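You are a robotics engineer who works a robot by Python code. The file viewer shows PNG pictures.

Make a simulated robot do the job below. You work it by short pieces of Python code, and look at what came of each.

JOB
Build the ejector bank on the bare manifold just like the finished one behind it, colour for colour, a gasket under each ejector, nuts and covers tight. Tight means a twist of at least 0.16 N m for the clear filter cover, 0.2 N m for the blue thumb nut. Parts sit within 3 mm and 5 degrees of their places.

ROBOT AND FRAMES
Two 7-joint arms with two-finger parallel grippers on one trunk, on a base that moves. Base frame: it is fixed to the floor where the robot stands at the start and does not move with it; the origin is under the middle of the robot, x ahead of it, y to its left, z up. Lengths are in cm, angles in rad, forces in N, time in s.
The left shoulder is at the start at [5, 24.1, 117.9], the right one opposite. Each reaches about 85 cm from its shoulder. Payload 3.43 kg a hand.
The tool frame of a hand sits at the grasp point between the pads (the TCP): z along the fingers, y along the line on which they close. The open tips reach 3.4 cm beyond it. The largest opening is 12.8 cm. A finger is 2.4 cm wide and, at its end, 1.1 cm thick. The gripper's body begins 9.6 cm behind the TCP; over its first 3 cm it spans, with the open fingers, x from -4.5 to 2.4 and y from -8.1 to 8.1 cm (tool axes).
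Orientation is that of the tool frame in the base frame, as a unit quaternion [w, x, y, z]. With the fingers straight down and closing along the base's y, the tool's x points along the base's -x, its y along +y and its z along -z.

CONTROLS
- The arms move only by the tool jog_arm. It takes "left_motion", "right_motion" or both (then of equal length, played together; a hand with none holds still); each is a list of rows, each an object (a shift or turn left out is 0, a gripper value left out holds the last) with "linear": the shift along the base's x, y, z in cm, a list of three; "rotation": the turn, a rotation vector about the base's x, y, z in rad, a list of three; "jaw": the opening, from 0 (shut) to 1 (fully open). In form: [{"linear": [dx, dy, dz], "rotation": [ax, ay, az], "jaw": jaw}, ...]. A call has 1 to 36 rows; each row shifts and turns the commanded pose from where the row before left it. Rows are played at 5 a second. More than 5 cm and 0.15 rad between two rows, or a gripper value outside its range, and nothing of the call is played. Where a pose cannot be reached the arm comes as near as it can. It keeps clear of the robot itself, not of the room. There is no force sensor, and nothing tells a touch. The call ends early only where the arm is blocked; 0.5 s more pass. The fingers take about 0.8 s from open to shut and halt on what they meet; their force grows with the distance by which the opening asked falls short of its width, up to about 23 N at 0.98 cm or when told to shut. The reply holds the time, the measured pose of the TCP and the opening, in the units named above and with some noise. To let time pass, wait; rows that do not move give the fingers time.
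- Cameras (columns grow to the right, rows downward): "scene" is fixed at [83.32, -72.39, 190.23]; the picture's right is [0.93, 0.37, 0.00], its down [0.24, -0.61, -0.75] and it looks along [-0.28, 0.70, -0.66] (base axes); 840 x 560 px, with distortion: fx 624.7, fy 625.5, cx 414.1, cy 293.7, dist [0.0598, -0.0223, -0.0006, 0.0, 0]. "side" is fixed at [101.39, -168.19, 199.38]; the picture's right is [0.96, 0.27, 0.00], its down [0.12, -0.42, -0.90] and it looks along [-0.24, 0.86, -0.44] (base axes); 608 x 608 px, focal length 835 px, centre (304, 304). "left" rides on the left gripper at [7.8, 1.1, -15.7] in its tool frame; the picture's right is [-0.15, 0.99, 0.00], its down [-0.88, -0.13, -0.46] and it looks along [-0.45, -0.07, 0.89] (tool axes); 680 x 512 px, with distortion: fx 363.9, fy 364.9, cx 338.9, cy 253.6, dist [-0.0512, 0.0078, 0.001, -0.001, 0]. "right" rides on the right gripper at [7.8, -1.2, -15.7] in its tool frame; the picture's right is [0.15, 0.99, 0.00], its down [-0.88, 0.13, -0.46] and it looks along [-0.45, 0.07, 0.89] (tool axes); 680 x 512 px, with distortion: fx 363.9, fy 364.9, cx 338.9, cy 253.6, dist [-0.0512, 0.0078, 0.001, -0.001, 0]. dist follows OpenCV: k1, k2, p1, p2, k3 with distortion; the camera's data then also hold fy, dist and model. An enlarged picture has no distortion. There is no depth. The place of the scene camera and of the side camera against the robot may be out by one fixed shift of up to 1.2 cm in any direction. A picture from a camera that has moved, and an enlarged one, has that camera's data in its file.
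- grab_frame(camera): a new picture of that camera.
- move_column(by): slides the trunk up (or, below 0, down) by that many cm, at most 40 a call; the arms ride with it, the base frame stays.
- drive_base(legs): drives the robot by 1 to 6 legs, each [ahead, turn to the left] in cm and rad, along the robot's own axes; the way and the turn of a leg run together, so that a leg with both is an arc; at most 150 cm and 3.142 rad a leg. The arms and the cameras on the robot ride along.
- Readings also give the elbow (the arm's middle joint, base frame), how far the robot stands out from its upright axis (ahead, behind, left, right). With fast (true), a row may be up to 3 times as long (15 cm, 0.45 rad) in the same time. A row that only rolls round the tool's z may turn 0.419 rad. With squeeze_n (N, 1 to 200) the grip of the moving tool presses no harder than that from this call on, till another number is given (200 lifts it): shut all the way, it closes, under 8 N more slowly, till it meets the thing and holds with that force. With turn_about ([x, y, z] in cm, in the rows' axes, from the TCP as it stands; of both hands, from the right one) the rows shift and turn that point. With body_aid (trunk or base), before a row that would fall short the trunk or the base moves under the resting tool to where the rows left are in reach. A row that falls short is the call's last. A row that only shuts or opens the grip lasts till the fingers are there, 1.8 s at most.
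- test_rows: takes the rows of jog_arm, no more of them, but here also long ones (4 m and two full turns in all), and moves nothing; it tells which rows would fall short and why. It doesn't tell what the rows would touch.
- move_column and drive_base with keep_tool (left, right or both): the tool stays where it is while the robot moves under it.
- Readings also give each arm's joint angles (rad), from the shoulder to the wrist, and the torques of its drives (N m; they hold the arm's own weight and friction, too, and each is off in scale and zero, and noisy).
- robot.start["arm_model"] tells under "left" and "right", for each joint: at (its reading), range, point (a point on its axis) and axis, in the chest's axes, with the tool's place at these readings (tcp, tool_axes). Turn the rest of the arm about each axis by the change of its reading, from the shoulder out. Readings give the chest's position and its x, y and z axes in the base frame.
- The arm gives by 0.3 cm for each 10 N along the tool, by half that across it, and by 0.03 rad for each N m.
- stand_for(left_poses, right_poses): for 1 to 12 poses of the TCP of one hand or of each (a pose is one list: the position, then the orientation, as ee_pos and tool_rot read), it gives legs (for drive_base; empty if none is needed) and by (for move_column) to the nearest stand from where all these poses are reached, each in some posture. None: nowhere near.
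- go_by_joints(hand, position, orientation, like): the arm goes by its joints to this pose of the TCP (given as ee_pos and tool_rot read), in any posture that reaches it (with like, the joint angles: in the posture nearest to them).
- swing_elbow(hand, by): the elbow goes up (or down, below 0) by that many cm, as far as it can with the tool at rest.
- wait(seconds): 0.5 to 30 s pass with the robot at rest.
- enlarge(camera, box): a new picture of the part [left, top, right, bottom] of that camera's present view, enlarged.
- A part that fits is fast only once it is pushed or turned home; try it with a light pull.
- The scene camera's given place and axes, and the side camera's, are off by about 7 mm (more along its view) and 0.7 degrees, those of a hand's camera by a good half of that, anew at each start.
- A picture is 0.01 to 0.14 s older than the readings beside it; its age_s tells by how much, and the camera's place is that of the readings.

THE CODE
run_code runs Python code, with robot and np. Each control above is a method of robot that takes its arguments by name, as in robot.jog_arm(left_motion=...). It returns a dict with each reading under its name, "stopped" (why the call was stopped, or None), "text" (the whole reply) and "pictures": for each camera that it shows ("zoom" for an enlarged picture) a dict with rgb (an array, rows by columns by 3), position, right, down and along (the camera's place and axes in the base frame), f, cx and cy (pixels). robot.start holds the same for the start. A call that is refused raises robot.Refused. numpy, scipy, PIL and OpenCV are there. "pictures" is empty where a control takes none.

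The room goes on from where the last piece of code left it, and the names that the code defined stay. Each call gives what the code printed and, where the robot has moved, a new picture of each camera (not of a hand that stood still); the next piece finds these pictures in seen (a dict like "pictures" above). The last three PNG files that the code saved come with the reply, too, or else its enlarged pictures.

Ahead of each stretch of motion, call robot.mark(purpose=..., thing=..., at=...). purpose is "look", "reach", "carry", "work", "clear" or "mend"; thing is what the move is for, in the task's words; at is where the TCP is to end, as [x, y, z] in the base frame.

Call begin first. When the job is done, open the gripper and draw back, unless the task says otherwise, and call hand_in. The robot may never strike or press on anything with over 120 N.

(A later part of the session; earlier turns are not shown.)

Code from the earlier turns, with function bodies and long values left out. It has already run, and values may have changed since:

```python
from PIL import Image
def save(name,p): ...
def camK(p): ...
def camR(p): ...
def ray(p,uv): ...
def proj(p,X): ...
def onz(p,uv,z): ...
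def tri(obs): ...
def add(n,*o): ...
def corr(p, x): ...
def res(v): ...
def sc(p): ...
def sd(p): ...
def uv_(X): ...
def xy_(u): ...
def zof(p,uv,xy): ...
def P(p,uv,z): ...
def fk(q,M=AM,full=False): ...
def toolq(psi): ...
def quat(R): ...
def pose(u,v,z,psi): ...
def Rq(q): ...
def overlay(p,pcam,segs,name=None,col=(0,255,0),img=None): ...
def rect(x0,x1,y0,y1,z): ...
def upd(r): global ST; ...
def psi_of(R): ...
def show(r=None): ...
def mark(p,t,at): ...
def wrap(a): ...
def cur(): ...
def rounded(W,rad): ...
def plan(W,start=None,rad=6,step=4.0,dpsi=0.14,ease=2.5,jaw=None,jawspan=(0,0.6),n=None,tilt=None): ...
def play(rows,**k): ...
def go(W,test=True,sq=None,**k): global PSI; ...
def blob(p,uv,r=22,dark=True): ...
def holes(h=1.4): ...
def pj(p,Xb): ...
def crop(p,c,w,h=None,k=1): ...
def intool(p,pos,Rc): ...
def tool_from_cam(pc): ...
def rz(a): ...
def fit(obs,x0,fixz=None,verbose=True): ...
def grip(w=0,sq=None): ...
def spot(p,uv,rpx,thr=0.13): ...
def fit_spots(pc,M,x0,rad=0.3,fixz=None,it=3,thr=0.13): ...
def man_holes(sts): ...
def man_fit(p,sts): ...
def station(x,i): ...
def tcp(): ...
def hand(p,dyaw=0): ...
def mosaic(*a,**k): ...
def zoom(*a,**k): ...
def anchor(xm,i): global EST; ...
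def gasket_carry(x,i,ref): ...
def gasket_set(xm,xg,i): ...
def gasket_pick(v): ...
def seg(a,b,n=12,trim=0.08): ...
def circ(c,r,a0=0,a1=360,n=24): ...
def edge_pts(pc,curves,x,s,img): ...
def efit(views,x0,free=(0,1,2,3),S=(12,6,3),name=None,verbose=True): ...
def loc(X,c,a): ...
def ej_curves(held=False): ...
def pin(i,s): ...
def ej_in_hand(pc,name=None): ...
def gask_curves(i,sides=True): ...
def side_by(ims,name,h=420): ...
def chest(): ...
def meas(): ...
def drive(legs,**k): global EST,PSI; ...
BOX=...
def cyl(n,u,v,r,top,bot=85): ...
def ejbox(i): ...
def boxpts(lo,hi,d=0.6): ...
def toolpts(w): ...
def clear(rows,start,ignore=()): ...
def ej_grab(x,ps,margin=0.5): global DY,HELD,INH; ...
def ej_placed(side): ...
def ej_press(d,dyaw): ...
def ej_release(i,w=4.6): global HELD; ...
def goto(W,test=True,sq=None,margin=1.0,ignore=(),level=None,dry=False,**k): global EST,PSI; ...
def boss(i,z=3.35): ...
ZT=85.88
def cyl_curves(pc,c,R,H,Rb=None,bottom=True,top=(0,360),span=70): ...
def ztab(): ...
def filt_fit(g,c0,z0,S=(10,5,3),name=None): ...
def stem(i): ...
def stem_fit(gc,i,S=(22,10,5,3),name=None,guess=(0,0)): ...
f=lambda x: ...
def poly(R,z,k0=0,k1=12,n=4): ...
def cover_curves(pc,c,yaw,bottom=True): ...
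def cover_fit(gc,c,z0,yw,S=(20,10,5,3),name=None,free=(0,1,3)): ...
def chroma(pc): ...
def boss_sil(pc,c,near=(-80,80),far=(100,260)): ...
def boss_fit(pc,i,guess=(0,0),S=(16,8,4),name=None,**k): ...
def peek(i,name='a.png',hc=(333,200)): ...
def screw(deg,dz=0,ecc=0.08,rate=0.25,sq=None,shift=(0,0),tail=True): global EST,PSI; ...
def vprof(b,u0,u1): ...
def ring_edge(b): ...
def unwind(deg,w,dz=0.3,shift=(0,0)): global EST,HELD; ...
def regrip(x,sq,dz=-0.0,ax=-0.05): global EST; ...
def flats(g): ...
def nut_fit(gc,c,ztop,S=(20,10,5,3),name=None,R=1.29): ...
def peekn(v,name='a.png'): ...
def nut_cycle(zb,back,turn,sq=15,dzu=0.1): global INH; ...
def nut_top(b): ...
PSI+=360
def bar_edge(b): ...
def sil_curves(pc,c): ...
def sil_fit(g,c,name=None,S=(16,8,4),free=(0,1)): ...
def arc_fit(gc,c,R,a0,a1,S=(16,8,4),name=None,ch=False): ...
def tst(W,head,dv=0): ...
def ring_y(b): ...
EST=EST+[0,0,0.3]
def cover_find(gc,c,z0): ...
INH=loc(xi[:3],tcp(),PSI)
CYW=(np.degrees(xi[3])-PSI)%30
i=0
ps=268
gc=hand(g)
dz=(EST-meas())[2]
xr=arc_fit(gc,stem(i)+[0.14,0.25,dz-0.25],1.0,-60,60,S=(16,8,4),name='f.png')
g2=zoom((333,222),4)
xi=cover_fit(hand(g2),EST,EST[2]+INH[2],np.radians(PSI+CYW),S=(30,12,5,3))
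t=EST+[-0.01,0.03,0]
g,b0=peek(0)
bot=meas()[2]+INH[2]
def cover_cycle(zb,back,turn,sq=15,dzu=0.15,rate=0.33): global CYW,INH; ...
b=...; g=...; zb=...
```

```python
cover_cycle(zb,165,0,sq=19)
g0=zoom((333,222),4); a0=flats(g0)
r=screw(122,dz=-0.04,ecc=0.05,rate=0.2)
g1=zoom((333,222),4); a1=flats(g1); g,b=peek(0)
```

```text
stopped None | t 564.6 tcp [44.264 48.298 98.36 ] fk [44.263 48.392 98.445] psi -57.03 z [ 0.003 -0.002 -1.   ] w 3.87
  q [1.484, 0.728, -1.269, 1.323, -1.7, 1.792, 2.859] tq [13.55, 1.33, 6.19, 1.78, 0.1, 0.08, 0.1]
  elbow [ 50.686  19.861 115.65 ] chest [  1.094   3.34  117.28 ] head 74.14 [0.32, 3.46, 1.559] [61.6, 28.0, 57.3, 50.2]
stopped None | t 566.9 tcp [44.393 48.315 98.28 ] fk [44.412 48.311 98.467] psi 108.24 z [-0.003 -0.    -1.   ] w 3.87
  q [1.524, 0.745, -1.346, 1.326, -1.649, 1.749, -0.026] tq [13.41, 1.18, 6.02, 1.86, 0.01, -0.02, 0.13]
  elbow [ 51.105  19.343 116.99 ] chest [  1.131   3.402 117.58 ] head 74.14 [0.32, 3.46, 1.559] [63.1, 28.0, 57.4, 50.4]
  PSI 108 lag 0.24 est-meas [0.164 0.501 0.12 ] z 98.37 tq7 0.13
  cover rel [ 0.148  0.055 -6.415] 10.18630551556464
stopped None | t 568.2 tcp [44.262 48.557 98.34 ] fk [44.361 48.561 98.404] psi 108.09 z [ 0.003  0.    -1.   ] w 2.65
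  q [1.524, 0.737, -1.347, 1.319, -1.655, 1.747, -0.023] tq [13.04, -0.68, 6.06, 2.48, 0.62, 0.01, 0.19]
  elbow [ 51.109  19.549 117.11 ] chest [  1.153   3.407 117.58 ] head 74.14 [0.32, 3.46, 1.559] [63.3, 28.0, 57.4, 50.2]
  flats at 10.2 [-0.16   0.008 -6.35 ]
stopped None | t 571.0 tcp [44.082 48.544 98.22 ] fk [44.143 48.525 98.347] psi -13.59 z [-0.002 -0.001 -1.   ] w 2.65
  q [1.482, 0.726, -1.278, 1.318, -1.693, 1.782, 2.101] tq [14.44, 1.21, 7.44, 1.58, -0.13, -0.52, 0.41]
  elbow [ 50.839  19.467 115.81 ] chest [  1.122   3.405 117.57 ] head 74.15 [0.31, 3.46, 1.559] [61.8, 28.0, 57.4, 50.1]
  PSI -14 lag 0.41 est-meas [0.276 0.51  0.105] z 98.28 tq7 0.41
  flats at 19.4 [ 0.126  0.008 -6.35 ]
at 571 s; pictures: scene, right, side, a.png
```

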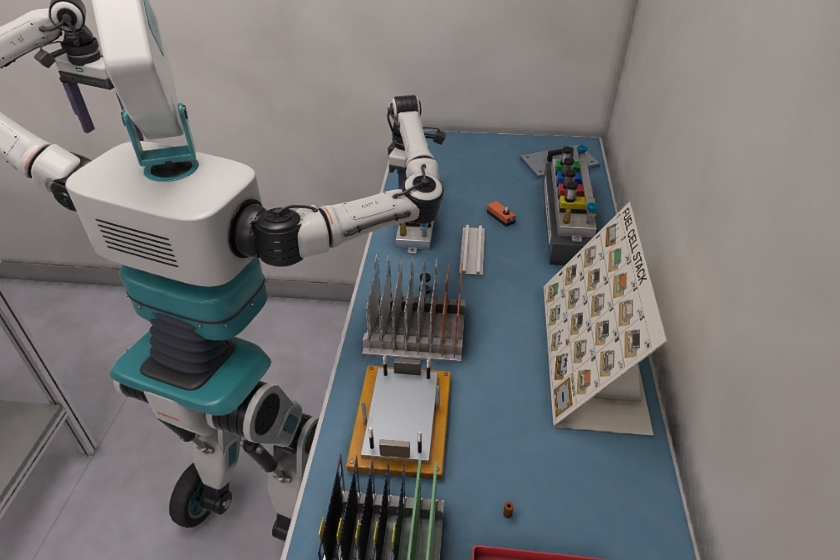

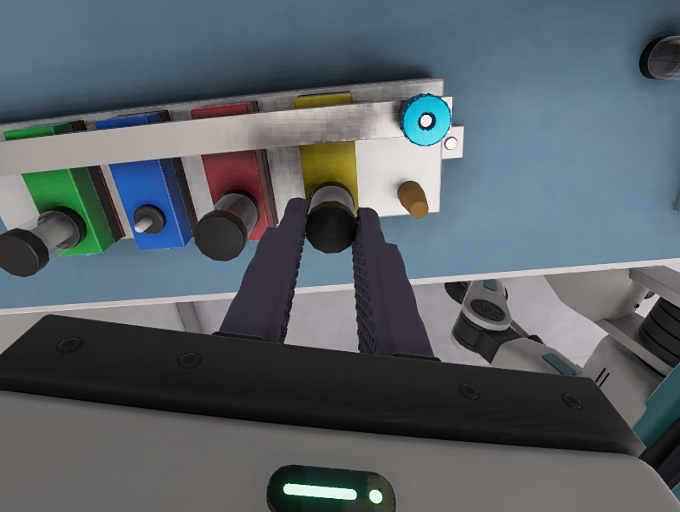

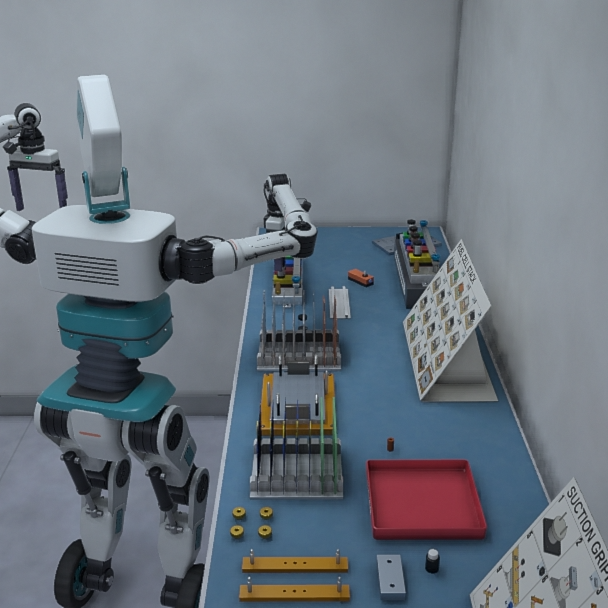

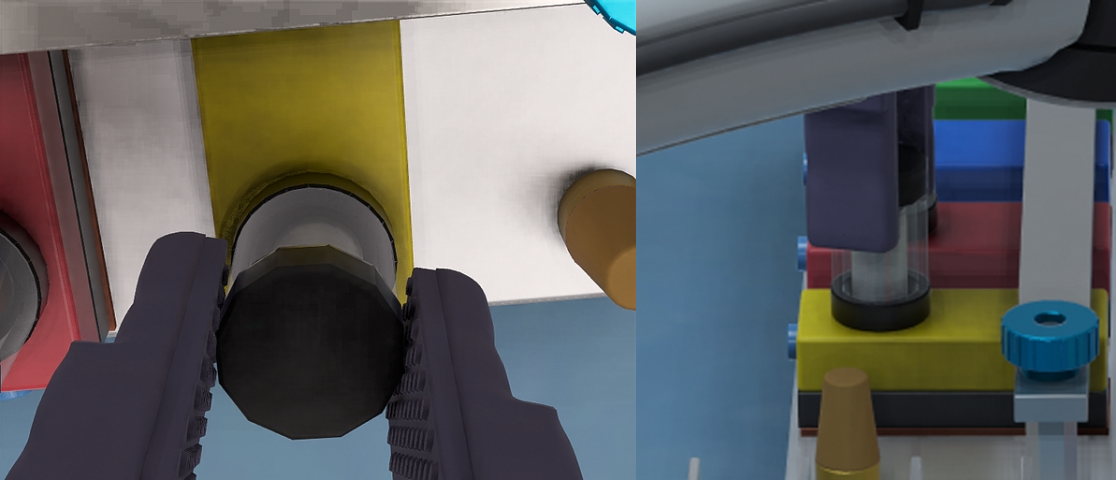

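```python
r=screw(14,dz=0,ecc=0.12,rate=0.12)
g1=zoom((333,222),4); a2=flats(g1)
```

```text
stopped None | t 572.0 tcp [44.057 48.603 98.25 ] fk [44.122 48.597 98.38 ] psi -27.25 z [ 0.004  0.005 -1.   ] w 2.65
  q [1.477, 0.726, -1.269, 1.325, -1.703, 1.784, 2.344] tq [12.77, 1.96, 6.14, 1.93, 0.22, 0.58, 0.48]
  elbow [ 50.607  19.758 116.1  ] chest [  1.132   3.444 117.58 ] head 74.15 [0.32, 3.47, 1.559] [62.0, 28.0, 57.4, 50.1]
  PSI -28 lag 0.75 est-meas [0.31  0.472 0.073] z 98.31 tq7 0.48
  flats at 10.8 [ 0.228  0.028 -6.35 ]
at 572 s; pictures: scene, right, side, 970_zoom.png
```

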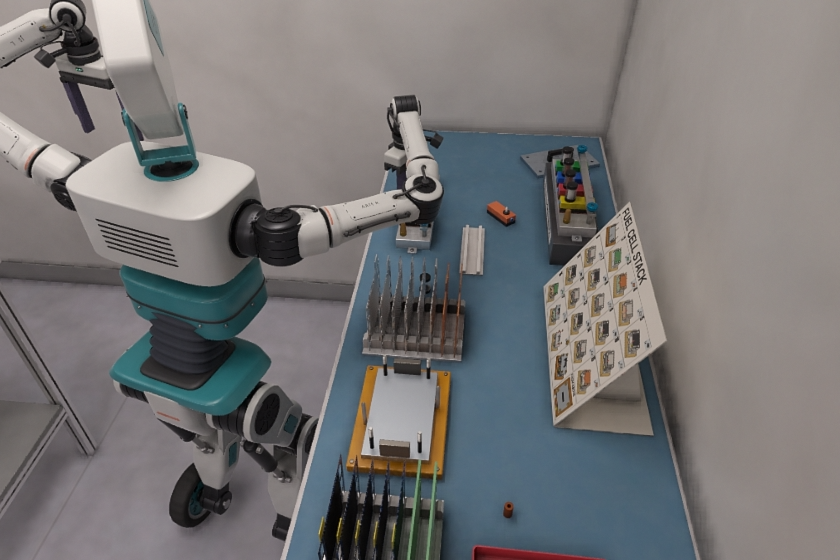

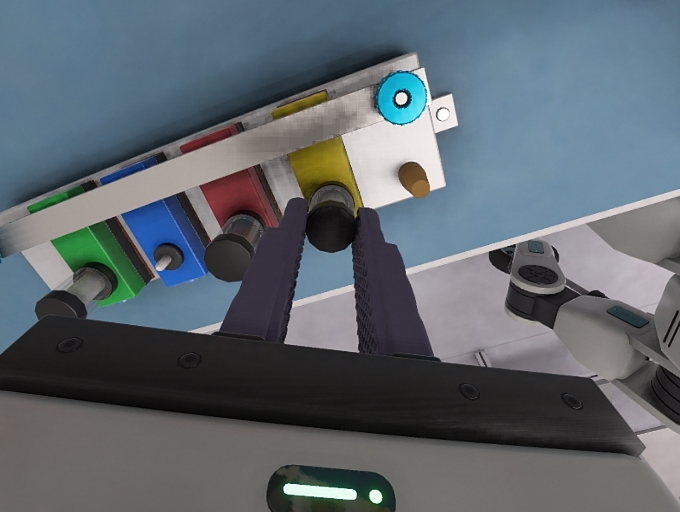

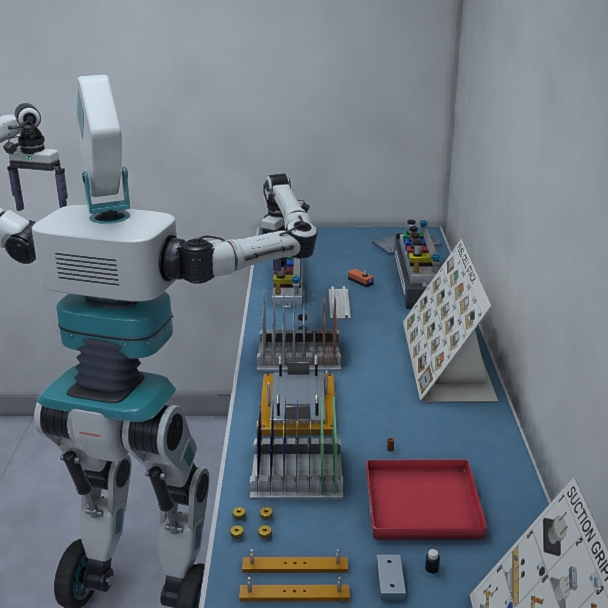

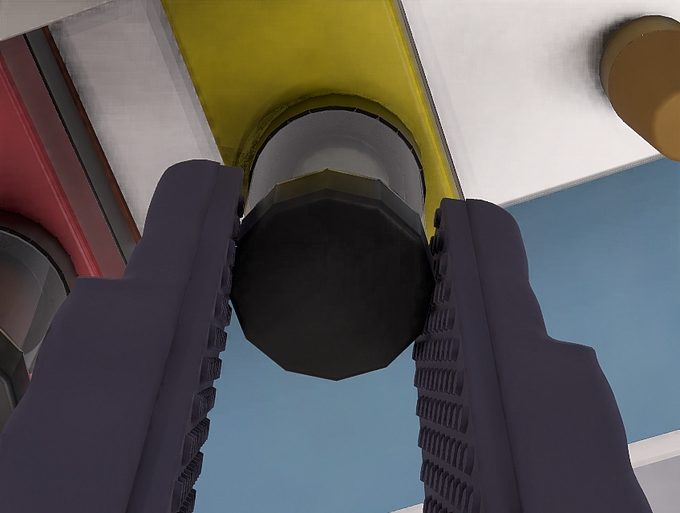

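```python
HELD=None; EST=meas()+[0.2,0.45,0]
mark('clear','clear filter cover on the yellow ejector',[EST[0],EST[1],102])
play([{'jaw':3.9/12.8,'linear':[0,0,0.1]},{'linear':[0,0,0.2]}]); EST=EST+[0,0,0.3]
cyl('stem0',44.35,48.75,1.4,96.5,91); BOX.pop('brown2')
mark('reach','brown filter',[71.7,-32.95,93.6])
W=[[EST[0],EST[1],103.2,PSI],[68,30,101.5,-8],[71,4,100.5,10],[71.7,-32.9,98.5,29],[71.7,-32.95,93.6,30]]
rows=goto(W,rad=2.6,margin=0.8,jaw=3.2,jawspan=(0.3,0.4),ignore=('stem0',),dry=True)
Q=EST+np.cumsum([uv_(r['linear']) for r in rows],0); assert all(np.linalg.norm(q[:2]-EST[:2])<0.15 or q[2]>100.8 for q in Q[:6])
goto(W,rad=2.6,margin=0.8,jaw=3.2,jawspan=(0.3,0.4),ignore=('stem0',))
g=zoom((335,200),5); z0=ztab(); x=filt_fit(g,[71.7,-32.95],z0,S=(30,16,8,4),name='n.png'); print(x[:2]-EST[:2])
```

```text
stopped None | t 572.9 tcp [44.147 48.475 98.71 ] fk [44.231 48.519 98.861] psi -27.94 z [ 0.003  0.001 -1.   ] w 3.88
  q [1.484, 0.728, -1.265, 1.325, -1.7, 1.792, 2.351] tq [13.33, 0.48, 6.05, 1.67, 0.05, -0.02, 0.2]
  elbow [ 50.557  19.958 116.09 ] chest [  1.136   3.422 117.58 ] head 74.14 [0.32, 3.46, 1.559] [62.0, 28.0, 57.4, 50.2]
  rows 28 clearance [(1.1, 'stem1'), (3.3, 'bar'), (3.6, 'sil'), (3.8, 'ej0')]
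  rows 28 clearance [(1.1, 'stem1'), (3.3, 'bar'), (3.6, 'sil'), (3.8, 'ej0')]
stopped None | t 579.0 tcp [ 71.417 -33.652  93.61 ] fk [ 71.613 -33.617  93.758] psi 30.09 z [-0.003  0.004 -1.   ] w 3.24
  q [1.611, 2.332, -1.539, 0.778, -1.63, 1.595, -0.785] tq [-8.65, -0.34, 3.89, 1.81, 0.03, -0.12, 0.21]
  elbow [ 43.031 -24.203 116.74 ] chest [  1.134   3.412 117.54 ] head 74.14 [0.32, 3.46, 1.559] [28.0, 28.0, 57.4, 84.6]
  est [ 71.7  -32.95  93.6 ] est-meas [ 0.185  0.685 -0.084]
efit [ 71.693 -32.622  85.796] yaw 0.00 n 44 med 0.57 in 0.75
[-0.007  0.328]
at 579 s; pictures: scene, right, side, n.png
```

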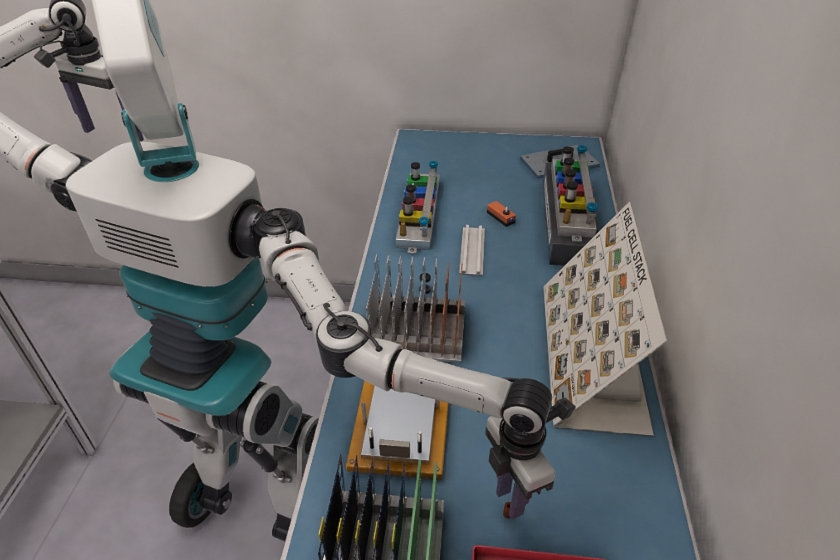

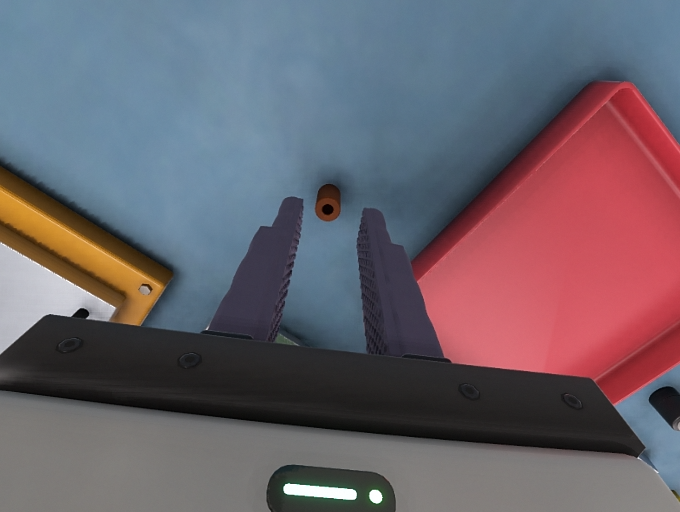

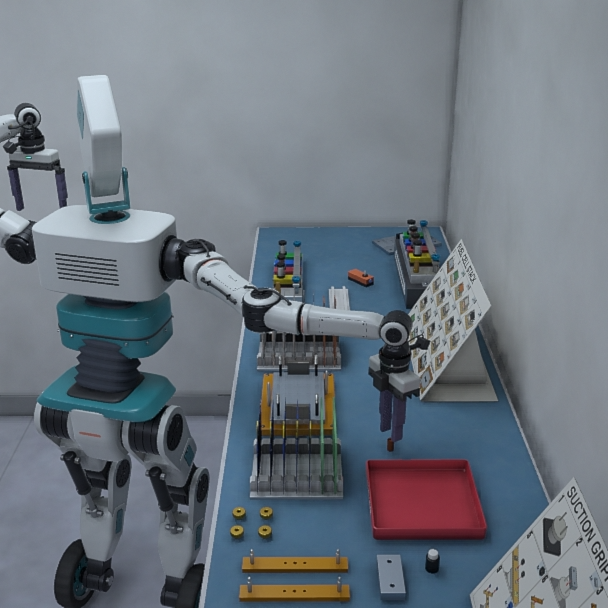

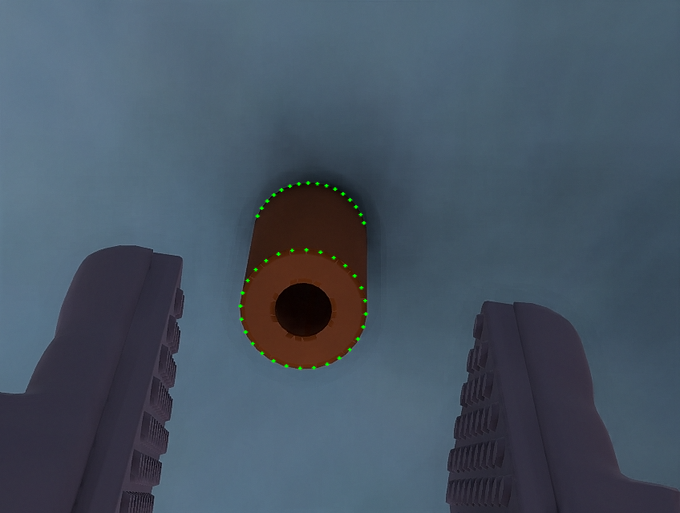

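```python
t=np.array([x[0]+0.03,x[1]+0.02,z0+4.62])
mark('reach','brown filter',t)
goto([[t[0],t[1],92.4,30],[*t,30]],rad=0.8,margin=0.5,step=2.5)
grip(0,15)
g=zoom((335,215),5); xi=filt_fit(g,EST,ztab()); INH=loc(xi[:3],tcp(),PSI); print(INH)
r1=zoom((425,280),7,'scene'); r2=zoom((300,305),6,'side')
for im,n in((r1,'r1.png'),(r2,'r2.png')): Image.fromarray(np.asarray(im['rgb']).astype(np.uint8)).save(n)
side_by([g],'a.png',400)
```

```text
rows 4 clearance [(1.3, 'table'), (3.6, 'tray'), (7.8, 'rack2g'), (7.9, 'fc')]
stopped None | t 580.0 tcp [ 71.703 -33.284  90.3  ] fk [ 71.779 -33.211  90.555] psi 30.09 z [-0.003  0.004 -1.   ] w 3.24
  q [1.681, 2.328, -1.62, 0.777, -1.642, 1.541, -0.778] tq [-9.18, -0.81, 4.68, 1.63, 0.05, -0.06, 0.17]
  elbow [ 43.374 -23.819 115.08 ] chest [  1.134   3.412 117.55 ] head 74.14 [0.32, 3.46, 1.559] [28.0, 28.0, 57.4, 84.7]
  est [ 71.723 -32.602  90.416] est-meas [-0.018  0.646 -0.011]
stopped None | t 581.4 tcp [ 71.58  -33.168  90.46 ] fk [ 71.712 -33.167  90.524] psi 30.09 z [-0.003  0.004 -1.   ] w 1.49
  q [1.681, 2.334, -1.621, 0.789, -1.642, 1.539, -0.773] tq [-9.19, -1.58, 4.5, 1.43, 0.09, -0.06, 0.17]
  elbow [ 43.025 -23.807 115.44 ] chest [  1.131   3.402 117.55 ] head 74.14 [0.32, 3.46, 1.559] [28.0, 28.0, 57.4, 84.6]
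efit [ 71.638 -32.705  85.804] yaw 0.00 n 34 med 2.51 in 0.24
[-0.126 -0.047 -4.612]
at 581 s; pictures: scene, right, side, r1.png, r2.png, a.png
```

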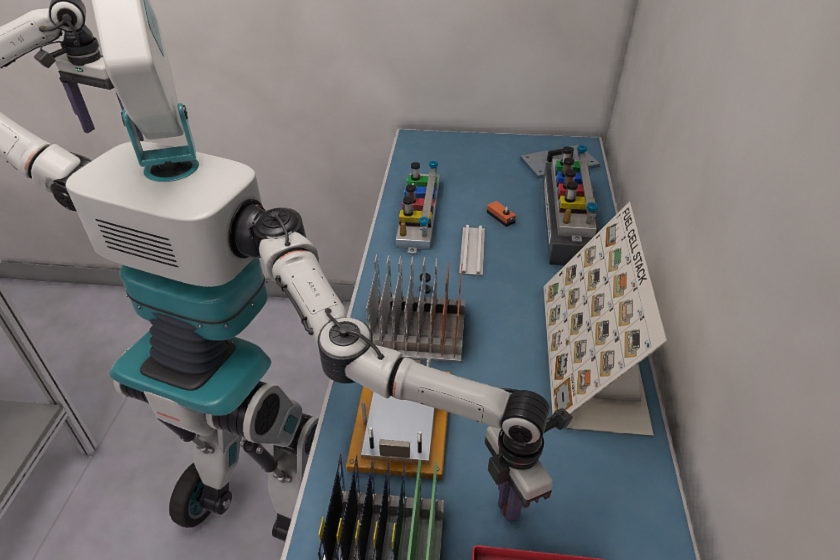

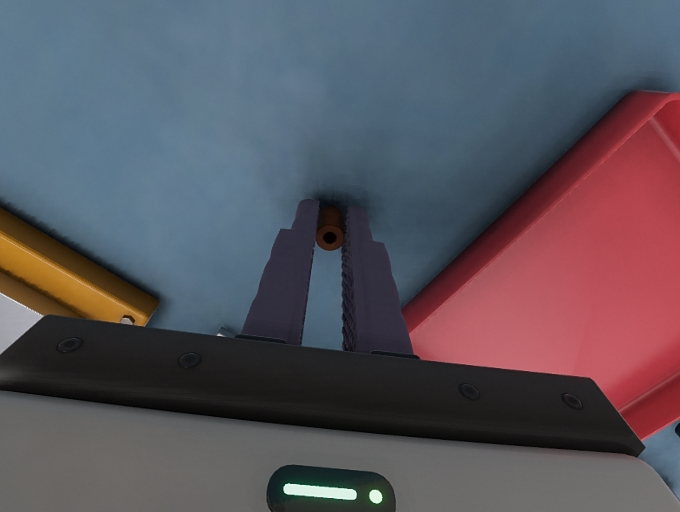

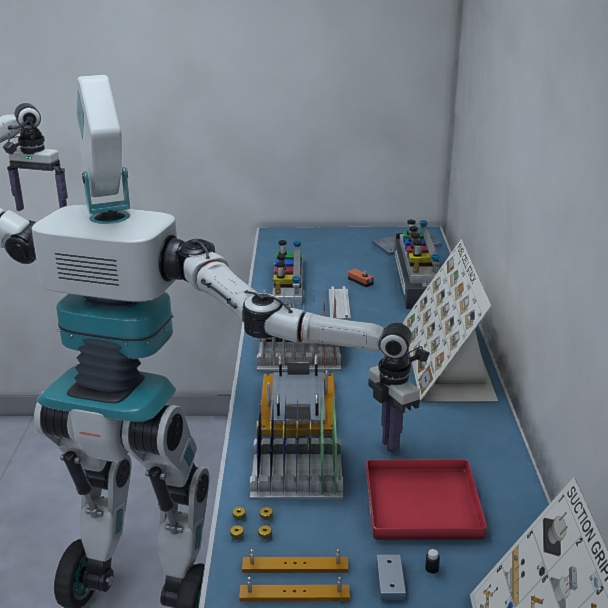

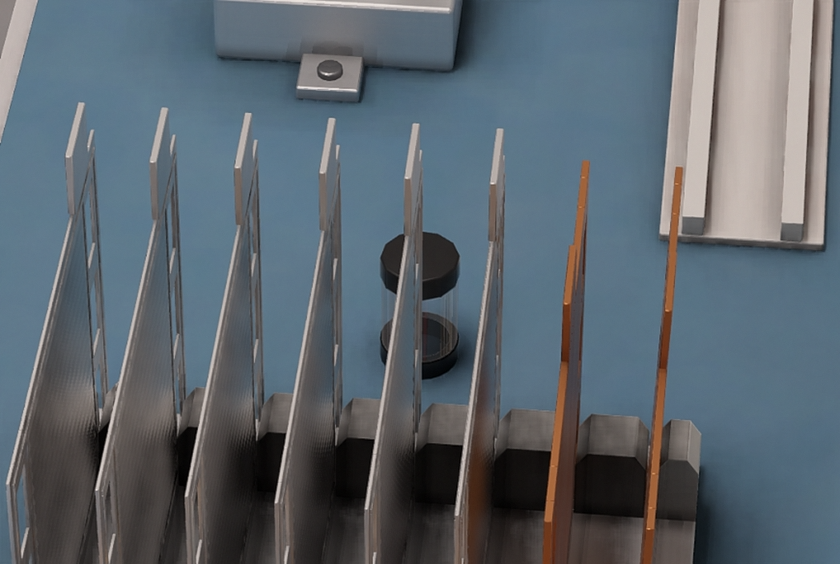

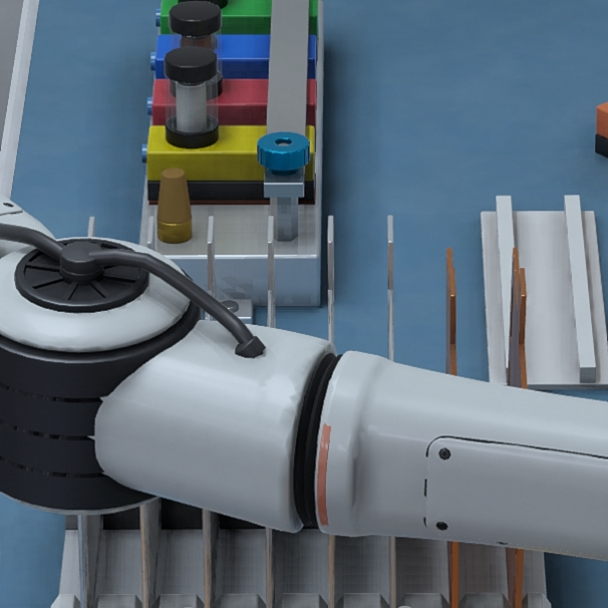

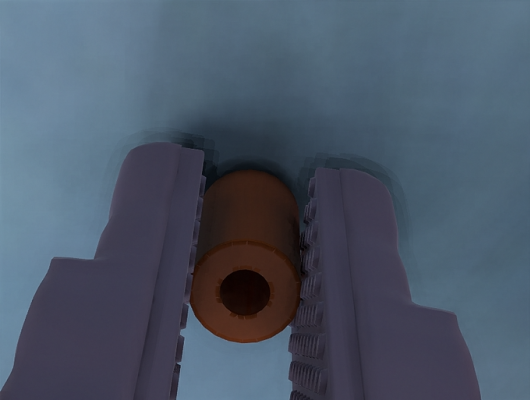

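```python
xi=filt_fit(g,EST+rz(np.radians(PSI))@[-0.2,0,0],ztab(),S=(16,8,4,3),name='n.png'); INH=loc(xi[:3],tcp(),PSI); print(INH)
A,Bc=sc(r1),sd(r2)
for n,p,q in (('tab5',(415,124),(331,216)),('tab6',(500,129),(390,216)),('tab4',(331,118),(270,216)),('cu1',(586,161),(449,248))):
    X,e=tri([(A,p),(Bc,q)]); print(n,uv_(X),np.round(e,2))
print('covA',P(A,(420,256),ZT+4.4))
```

```text
efit [ 71.53  -32.69   85.804] yaw 0.00 n 43 med 0.85 in 0.70
[-0.212  0.02  -4.612]
tab5 [ 51.703  17.323 102.007] [0.04 0.04]
tab6 [ 54.404  17.459 101.924] [0.01 0.01]
tab4 [ 48.959  17.412 101.971] [0.01 0.01]
cu1 [57.127 19.063 99.534] [0.01 0.01]
covA [51.225 24.595 90.28 ]
at 581 s; pictures: n.png
```

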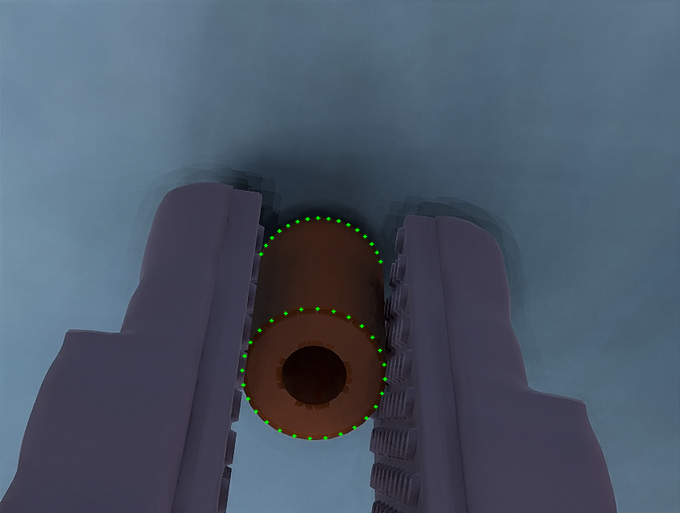

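```python
HELD=([-1.0,-.77,1.8],[.57,.77,4.62]); i=2; ps=90
BOX['rack1']=([38.5,0.5,85],[60.6,19.6,100.0]); BOX['rack1tabs']=([38.5,0.5,85],[60.6,18.0,102.3])
mark('carry','brown filter to the blue ejector',[44.4,61.0,97.0])
goto([[EST[0],EST[1],99,32],[70,-5,102.5,52],[68,18,102.5,68]],rad=5,margin=0.5,ignore=('table',))
drive([[0,np.radians(16)*1.0]])
t=stem(i)+[0.1,0.1,0]-rz(np.radians(ps))@[INH[0],INH[1],0]; t[2]=92.3+2.2-INH[2]
goto([[53,58,102.8,88],[t[0],t[1],102.6,90],[*t,ps]],rad=3,margin=0.5)
g=zoom((335,195),6); xs=stem_fit(hand(g),i,name='n.png',guess=(0.05,0.1),S=(35,22,10,5,3)); g2=zoom((335,215),5); xi=filt_fit(g2,EST+rz(np.radians(PSI))@[INH[0],INH[1],0],EST[2]+INH[2]); print('stem-filter',xs[:2]-xi[:2],loc(xi[:3],tcp(),PSI))
_,b=peek(2)
```

```text
rows 17 clearance [(4.5, 'tray'), (4.6, 'rack1tabs'), (5.2, 'rack1'), (7.8, 'rack2g')]
stopped None | t 585.3 tcp [ 67.871  17.319 102.38 ] fk [ 67.821  17.34  102.591] psi 67.84 z [ 0.     0.009 -1.   ] w 1.49
  q [1.307, 1.712, -1.084, 1.581, -1.529, 1.789, -0.007] tq [3.43, 4.33, 6.2, 1.47, 0.18, -0.1, 0.2]
  elbow [ 54.797  -9.036 119.18 ] chest [  1.034   3.387 117.84 ] head 74.14 [0.32, 3.46, 1.559] [41.6, 28.0, 57.5, 67.2]
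  est [ 68.   18.  102.5] est-meas [0.154 0.671 0.014]
stopped None | t 586.8 tcp [ 61.552  34.992 102.38 ] fk [ 61.49   35.011 102.67 ] psi 84.05 z [-0.004  0.002 -1.   ] w 1.49
  q [1.306, 1.709, -1.08, 1.576, -1.529, 1.796, -0.014] tq [3.04, 3.58, 6.73, 1.0, -0.03, 0.04, 0.11]
  elbow [ 56.051   6.114 119.29 ] chest [  1.031   3.378 117.84 ] head 89.99 [0.0, 3.21, 1.838] [41.7, 28.0, 57.5, 67.2]
  est [ 61.559  35.584 102.513] 83.98552248414997 vs meas [ 0.038  0.583 -0.013]
  rows 12 clearance [(0.8, 'stem2'), (2.8, 'ej2'), (3.1, 'stem3'), (3.2, 'stem1')]
stopped None | t 590.3 tcp [44.467 60.491 99.01 ] fk [44.343 60.578 99.305] psi 90.08 z [-0.002  0.003 -1.   ] w 1.49
  q [1.428, 0.789, -1.066, 0.974, -1.887, 1.836, 0.115] tq [13.9, 1.07, 4.71, 2.76, 0.03, -0.03, 0.1]
  elbow [ 45.86   31.471 115.55 ] chest [  1.031   3.378 117.84 ] head 90.01 [-0.01, 3.21, 1.838] [67.2, 28.0, 57.5, 51.8]
  est [44.46  61.082 99.112] est-meas [ 0.055  0.548 -0.045]
efit [44.246 60.874 92.055] yaw 0.00 n 16 med 0.38 in 0.94
efit [44.44  60.879 94.5  ] yaw 0.00 n 42 med 0.53 in 0.67
stem-filter [-0.194 -0.005] [-0.203  0.02  -4.612]
at 590 s; pictures: scene, right, left, side, n.png, a.png
```

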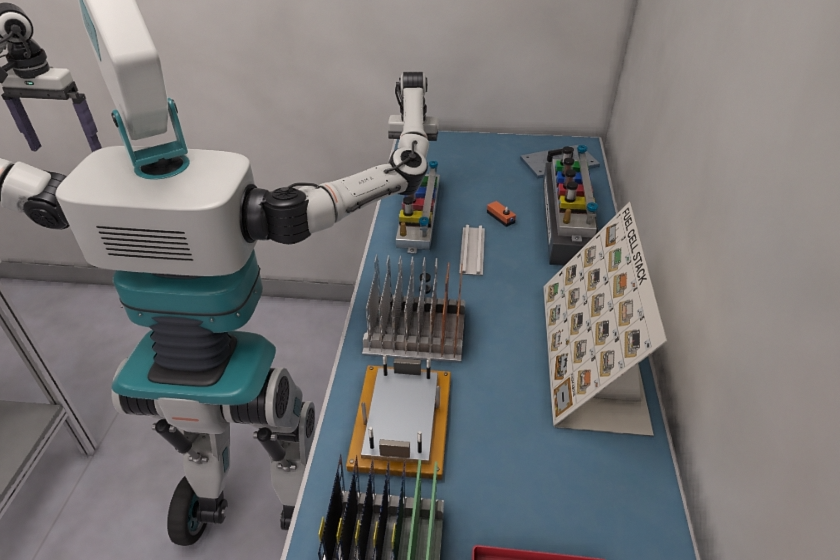

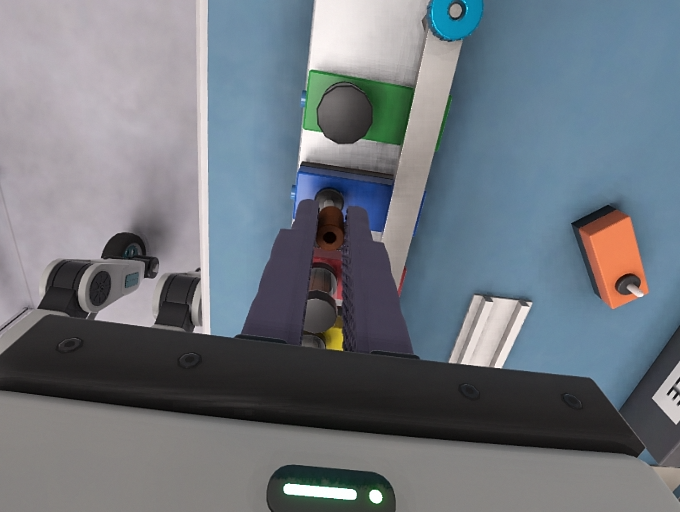

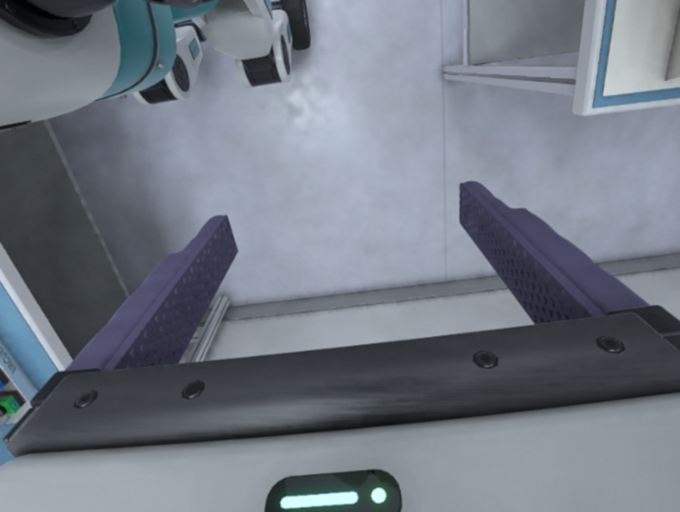

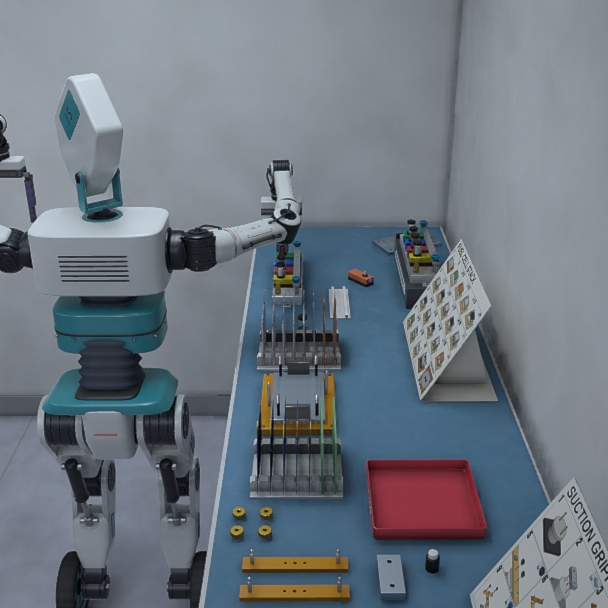

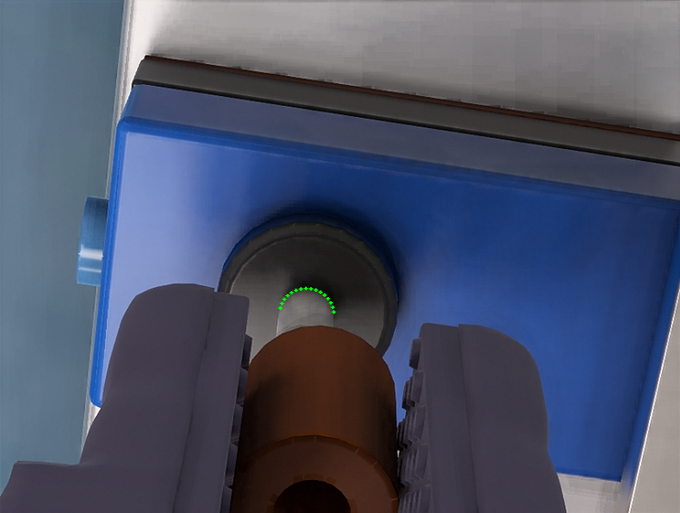

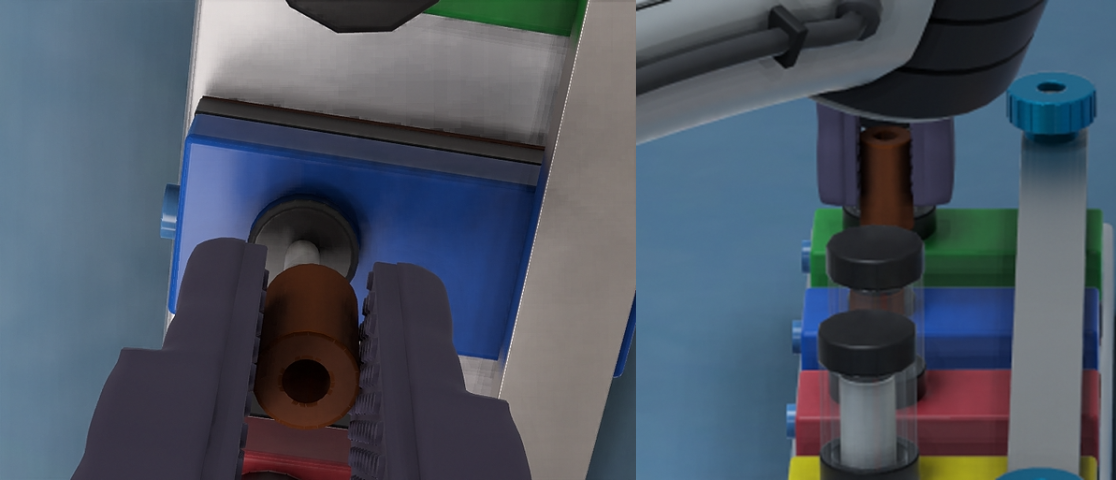

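```python
t=EST+[-0.19,0.045,0]; t[2]=92.25-INH[2]+(EST-meas())[2]
goto([[t[0],t[1],98.65,90],[*t,90]],rad=0.15,margin=-5,step=0.6)
g,b=peek(2); print('bottom',meas()[2]+INH[2])
```

```text
rows 7 clearance [(-0.1, 'stem2'), (0.5, 'ej2'), (2.2, 'bar'), (3.1, 'stem3')]
stopped None | t 591.9 tcp [44.321 60.603 96.94 ] fk [44.238 60.526 97.027] psi 90.08 z [-0.002  0.003 -1.   ] w 1.49
  q [1.382, 0.796, -1.07, 0.99, -1.887, 1.794, 0.126] tq [12.04, 1.5, 3.95, 2.48, 0.04, 0.26, 0.15]
  elbow [ 46.096  31.345 114.4  ] chest [  1.004   3.354 117.85 ] head 90.01 [-0.01, 3.21, 1.838] [67.2, 28.0, 57.5, 51.9]
  est [44.27  61.127 96.817] est-meas [-0.01   0.563 -0.167]
bottom 92.37142794408753
at 592 s; pictures: scene, right, side, a.png
```

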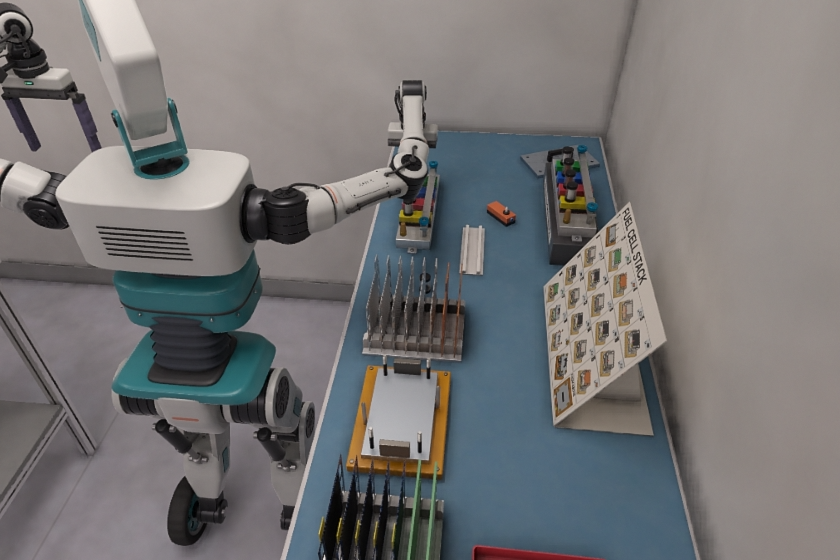

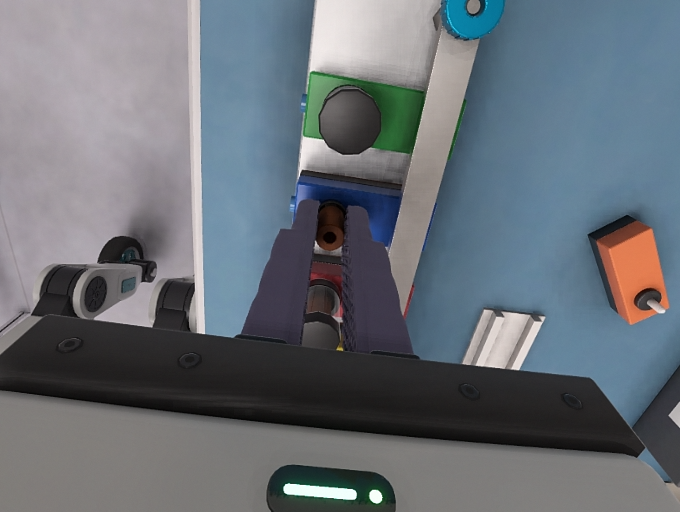

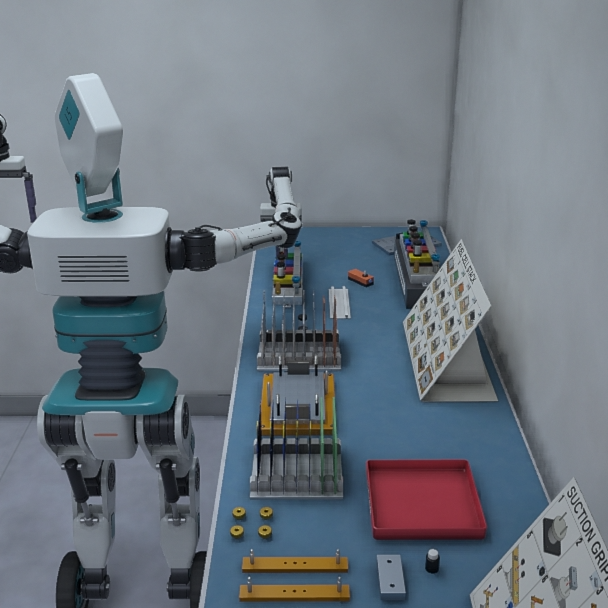

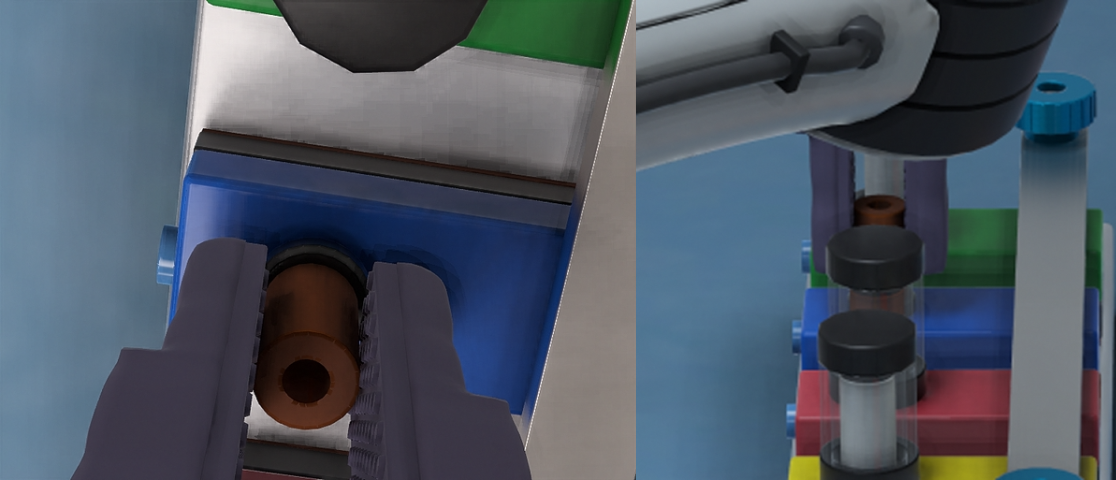

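```python
HELD=None
mark('clear','brown filter',[EST[0],EST[1],102])
play([{'jaw':2.8/12.8},{'linear':[0,0,0.3]}]); EST=EST+[0,0,0.3]
cyl('stem2',44.3,60.85,0.8,95.1,91); BOX.pop('covA')
mark('reach','clear filter cover',[51.25,24.9,95.3])
goto([[EST[0],EST[1],103,90],[50,40,101.5,93],[51.25,25.2,99,95],[51.25,25.0,95.3,95]],rad=2.6,margin=0.3,jaw=4.6,jawspan=(0.3,0.6))
g=zoom((335,205),4); gc=hand(g); z0=ztab(); x=cover_find(gc,[51.25,24.9],z0)
```

```text
stopped None | t 592.9 tcp [44.306 60.586 97.12 ] fk [44.253 60.503 97.231] psi 90.08 z [-0.002  0.003 -1.   ] w 2.78
  q [1.386, 0.798, -1.07, 0.993, -1.885, 1.798, 0.127] tq [13.64, 2.33, 5.16, 3.13, 0.08, 0.01, 0.19]
  elbow [ 46.096  31.345 114.4  ] chest [  1.022   3.38  117.84 ] head 90.01 [-0.01, 3.21, 1.838] [67.1, 28.0, 57.5, 52.0]
  rows 14 clearance [(0.6, 'stem2'), (2.1, 'bar'), (2.1, 'stem0'), (2.3, 'ej2')]
stopped None | t 596.3 tcp [51.097 24.464 95.26 ] fk [51.068 24.543 95.317] psi 94.92 z [-0.003  0.003 -1.   ] w 4.56
  q [1.269, 2.124, -1.346, 2.225, -1.463, 1.445, 0.024] tq [-1.52, 3.13, 5.52, 0.56, 0.04, -0.02, 0.19]
  elbow [ 52.747  -5.101 122.07 ] chest [  1.021   3.453 117.59 ] head 90.01 [-0.01, 3.21, 1.838] [31.0, 28.0, 57.4, 57.5]
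  est [51.25 25.   95.3 ] est-meas [0.168 0.496 0.011]
[51.363 24.921] 7.668220694299322
[51.363 24.921] 7.749403574958819
[51.361 24.905] 8.243250995979793
efit [51.363 24.921 85.891] yaw 97.67 n 20 med 0.07 in 1.00
at 596 s; pictures: scene, right, side, n.png
```

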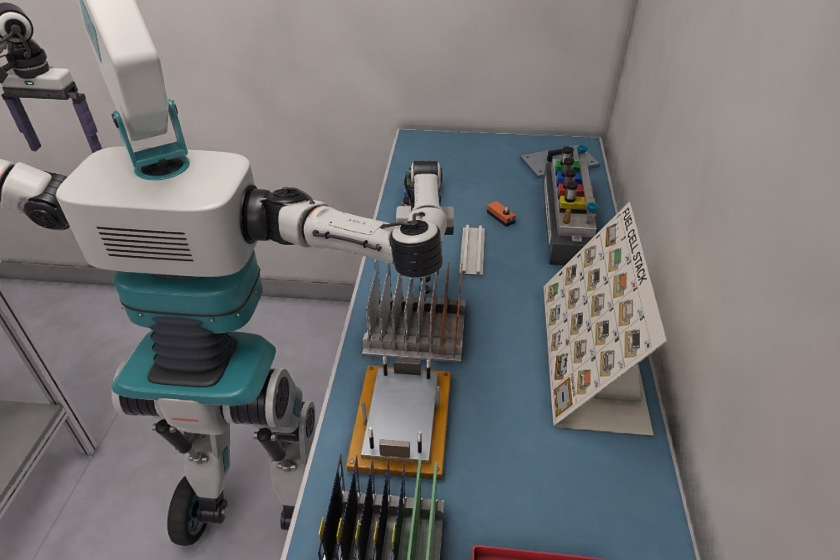

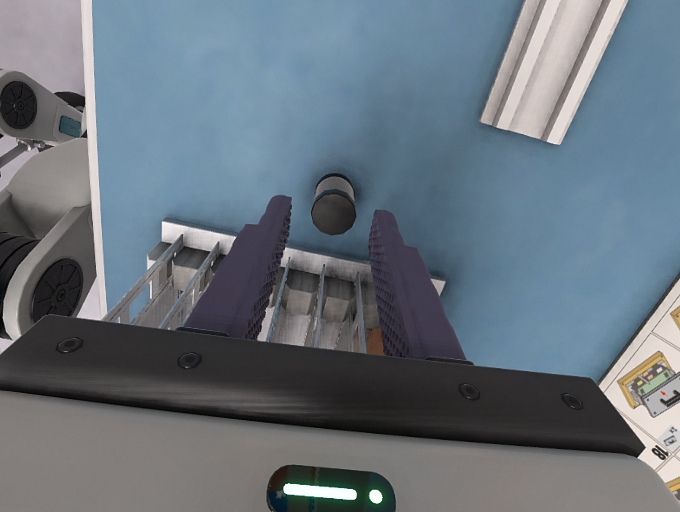

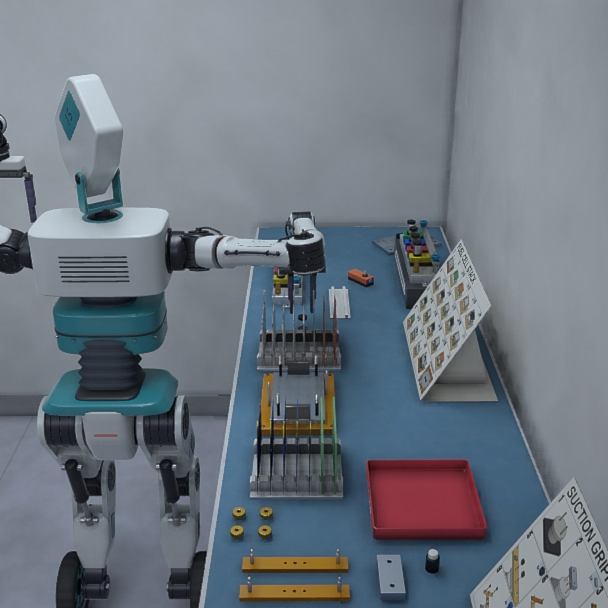

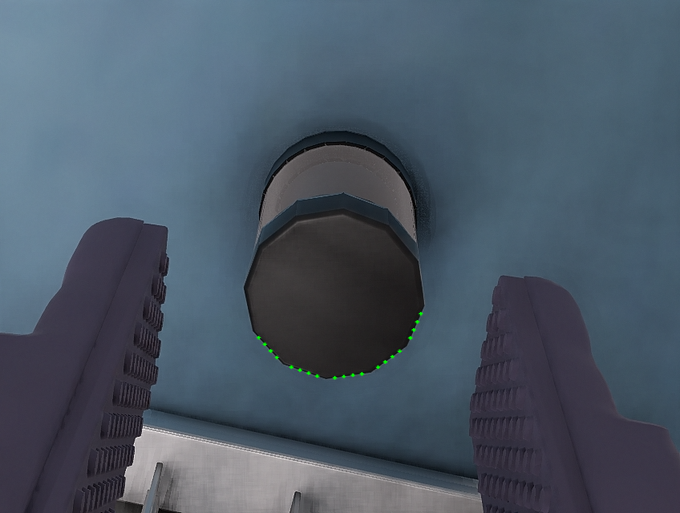

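```python
ps=95; t=np.array([x[0],x[1],z0+6.45])+rz(np.radians(ps))@[0.04,0,0]
mark('reach','clear filter cover',t)
goto([[t[0],t[1],94.3,ps],[*t,ps]],rad=0.8,margin=1.2,step=2.5)
grip(0,15)
g=zoom((333,222),4); gc=hand(g); xi=cover_fit(gc,EST,ztab(),x[3],S=(24,12,6,3)); INH=loc(xi[:3],tcp(),PSI); CYW=(np.degrees(xi[3])-PSI)%30; print(INH,CYW)
efit([(gc,cover_curves(gc,xi[:3],xi[3],True))],xi,free=(3,),S=(3,),name='n.png')
```

```text
rows 4 clearance [(2.1, 'rack1'), (2.3, 'rack1tabs'), (2.5, 'rack1base'), (3.2, 'table')]
stopped None | t 597.4 tcp [51.349 24.665 92.34 ] fk [51.379 24.611 92.31 ] psi 94.92 z [-0.004  0.002 -1.   ] w 4.56
  q [1.265, 2.103, -1.452, 2.215, -1.531, 1.361, 0.03] tq [-1.1, 3.79, 5.52, 1.1, 0.05, -0.08, 0.19]
  elbow [ 53.068  -5.064 122.03 ] chest [  1.104   3.493 117.62 ] head 90.01 [-0.01, 3.21, 1.838] [31.1, 28.0, 57.4, 57.6]
  est [51.36  24.961 92.341] est-meas [-0.004  0.323  0.016]
stopped None | t 598.8 tcp [51.329 24.671 92.35 ] fk [51.39  24.657 92.37 ] psi 94.92 z [-0.004  0.002 -1.   ] w 2.65
  q [1.265, 2.103, -1.45, 2.215, -1.531, 1.361, 0.03] tq [-1.04, 3.67, 5.55, 1.0, 0.08, -0.05, 0.16]
  elbow [ 53.068  -5.064 122.03 ] chest [  1.092   3.486 117.62 ] head 90.01 [-0.01, 3.21, 1.838] [31.1, 28.0, 57.4, 57.6]
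[-0.167  0.023 -6.48 ] 3.407989202533031
efit [51.351 24.793 85.861] yaw 98.31 n 39 med 0.43 in 0.62
at 599 s; pictures: scene, right, side, n.png
```

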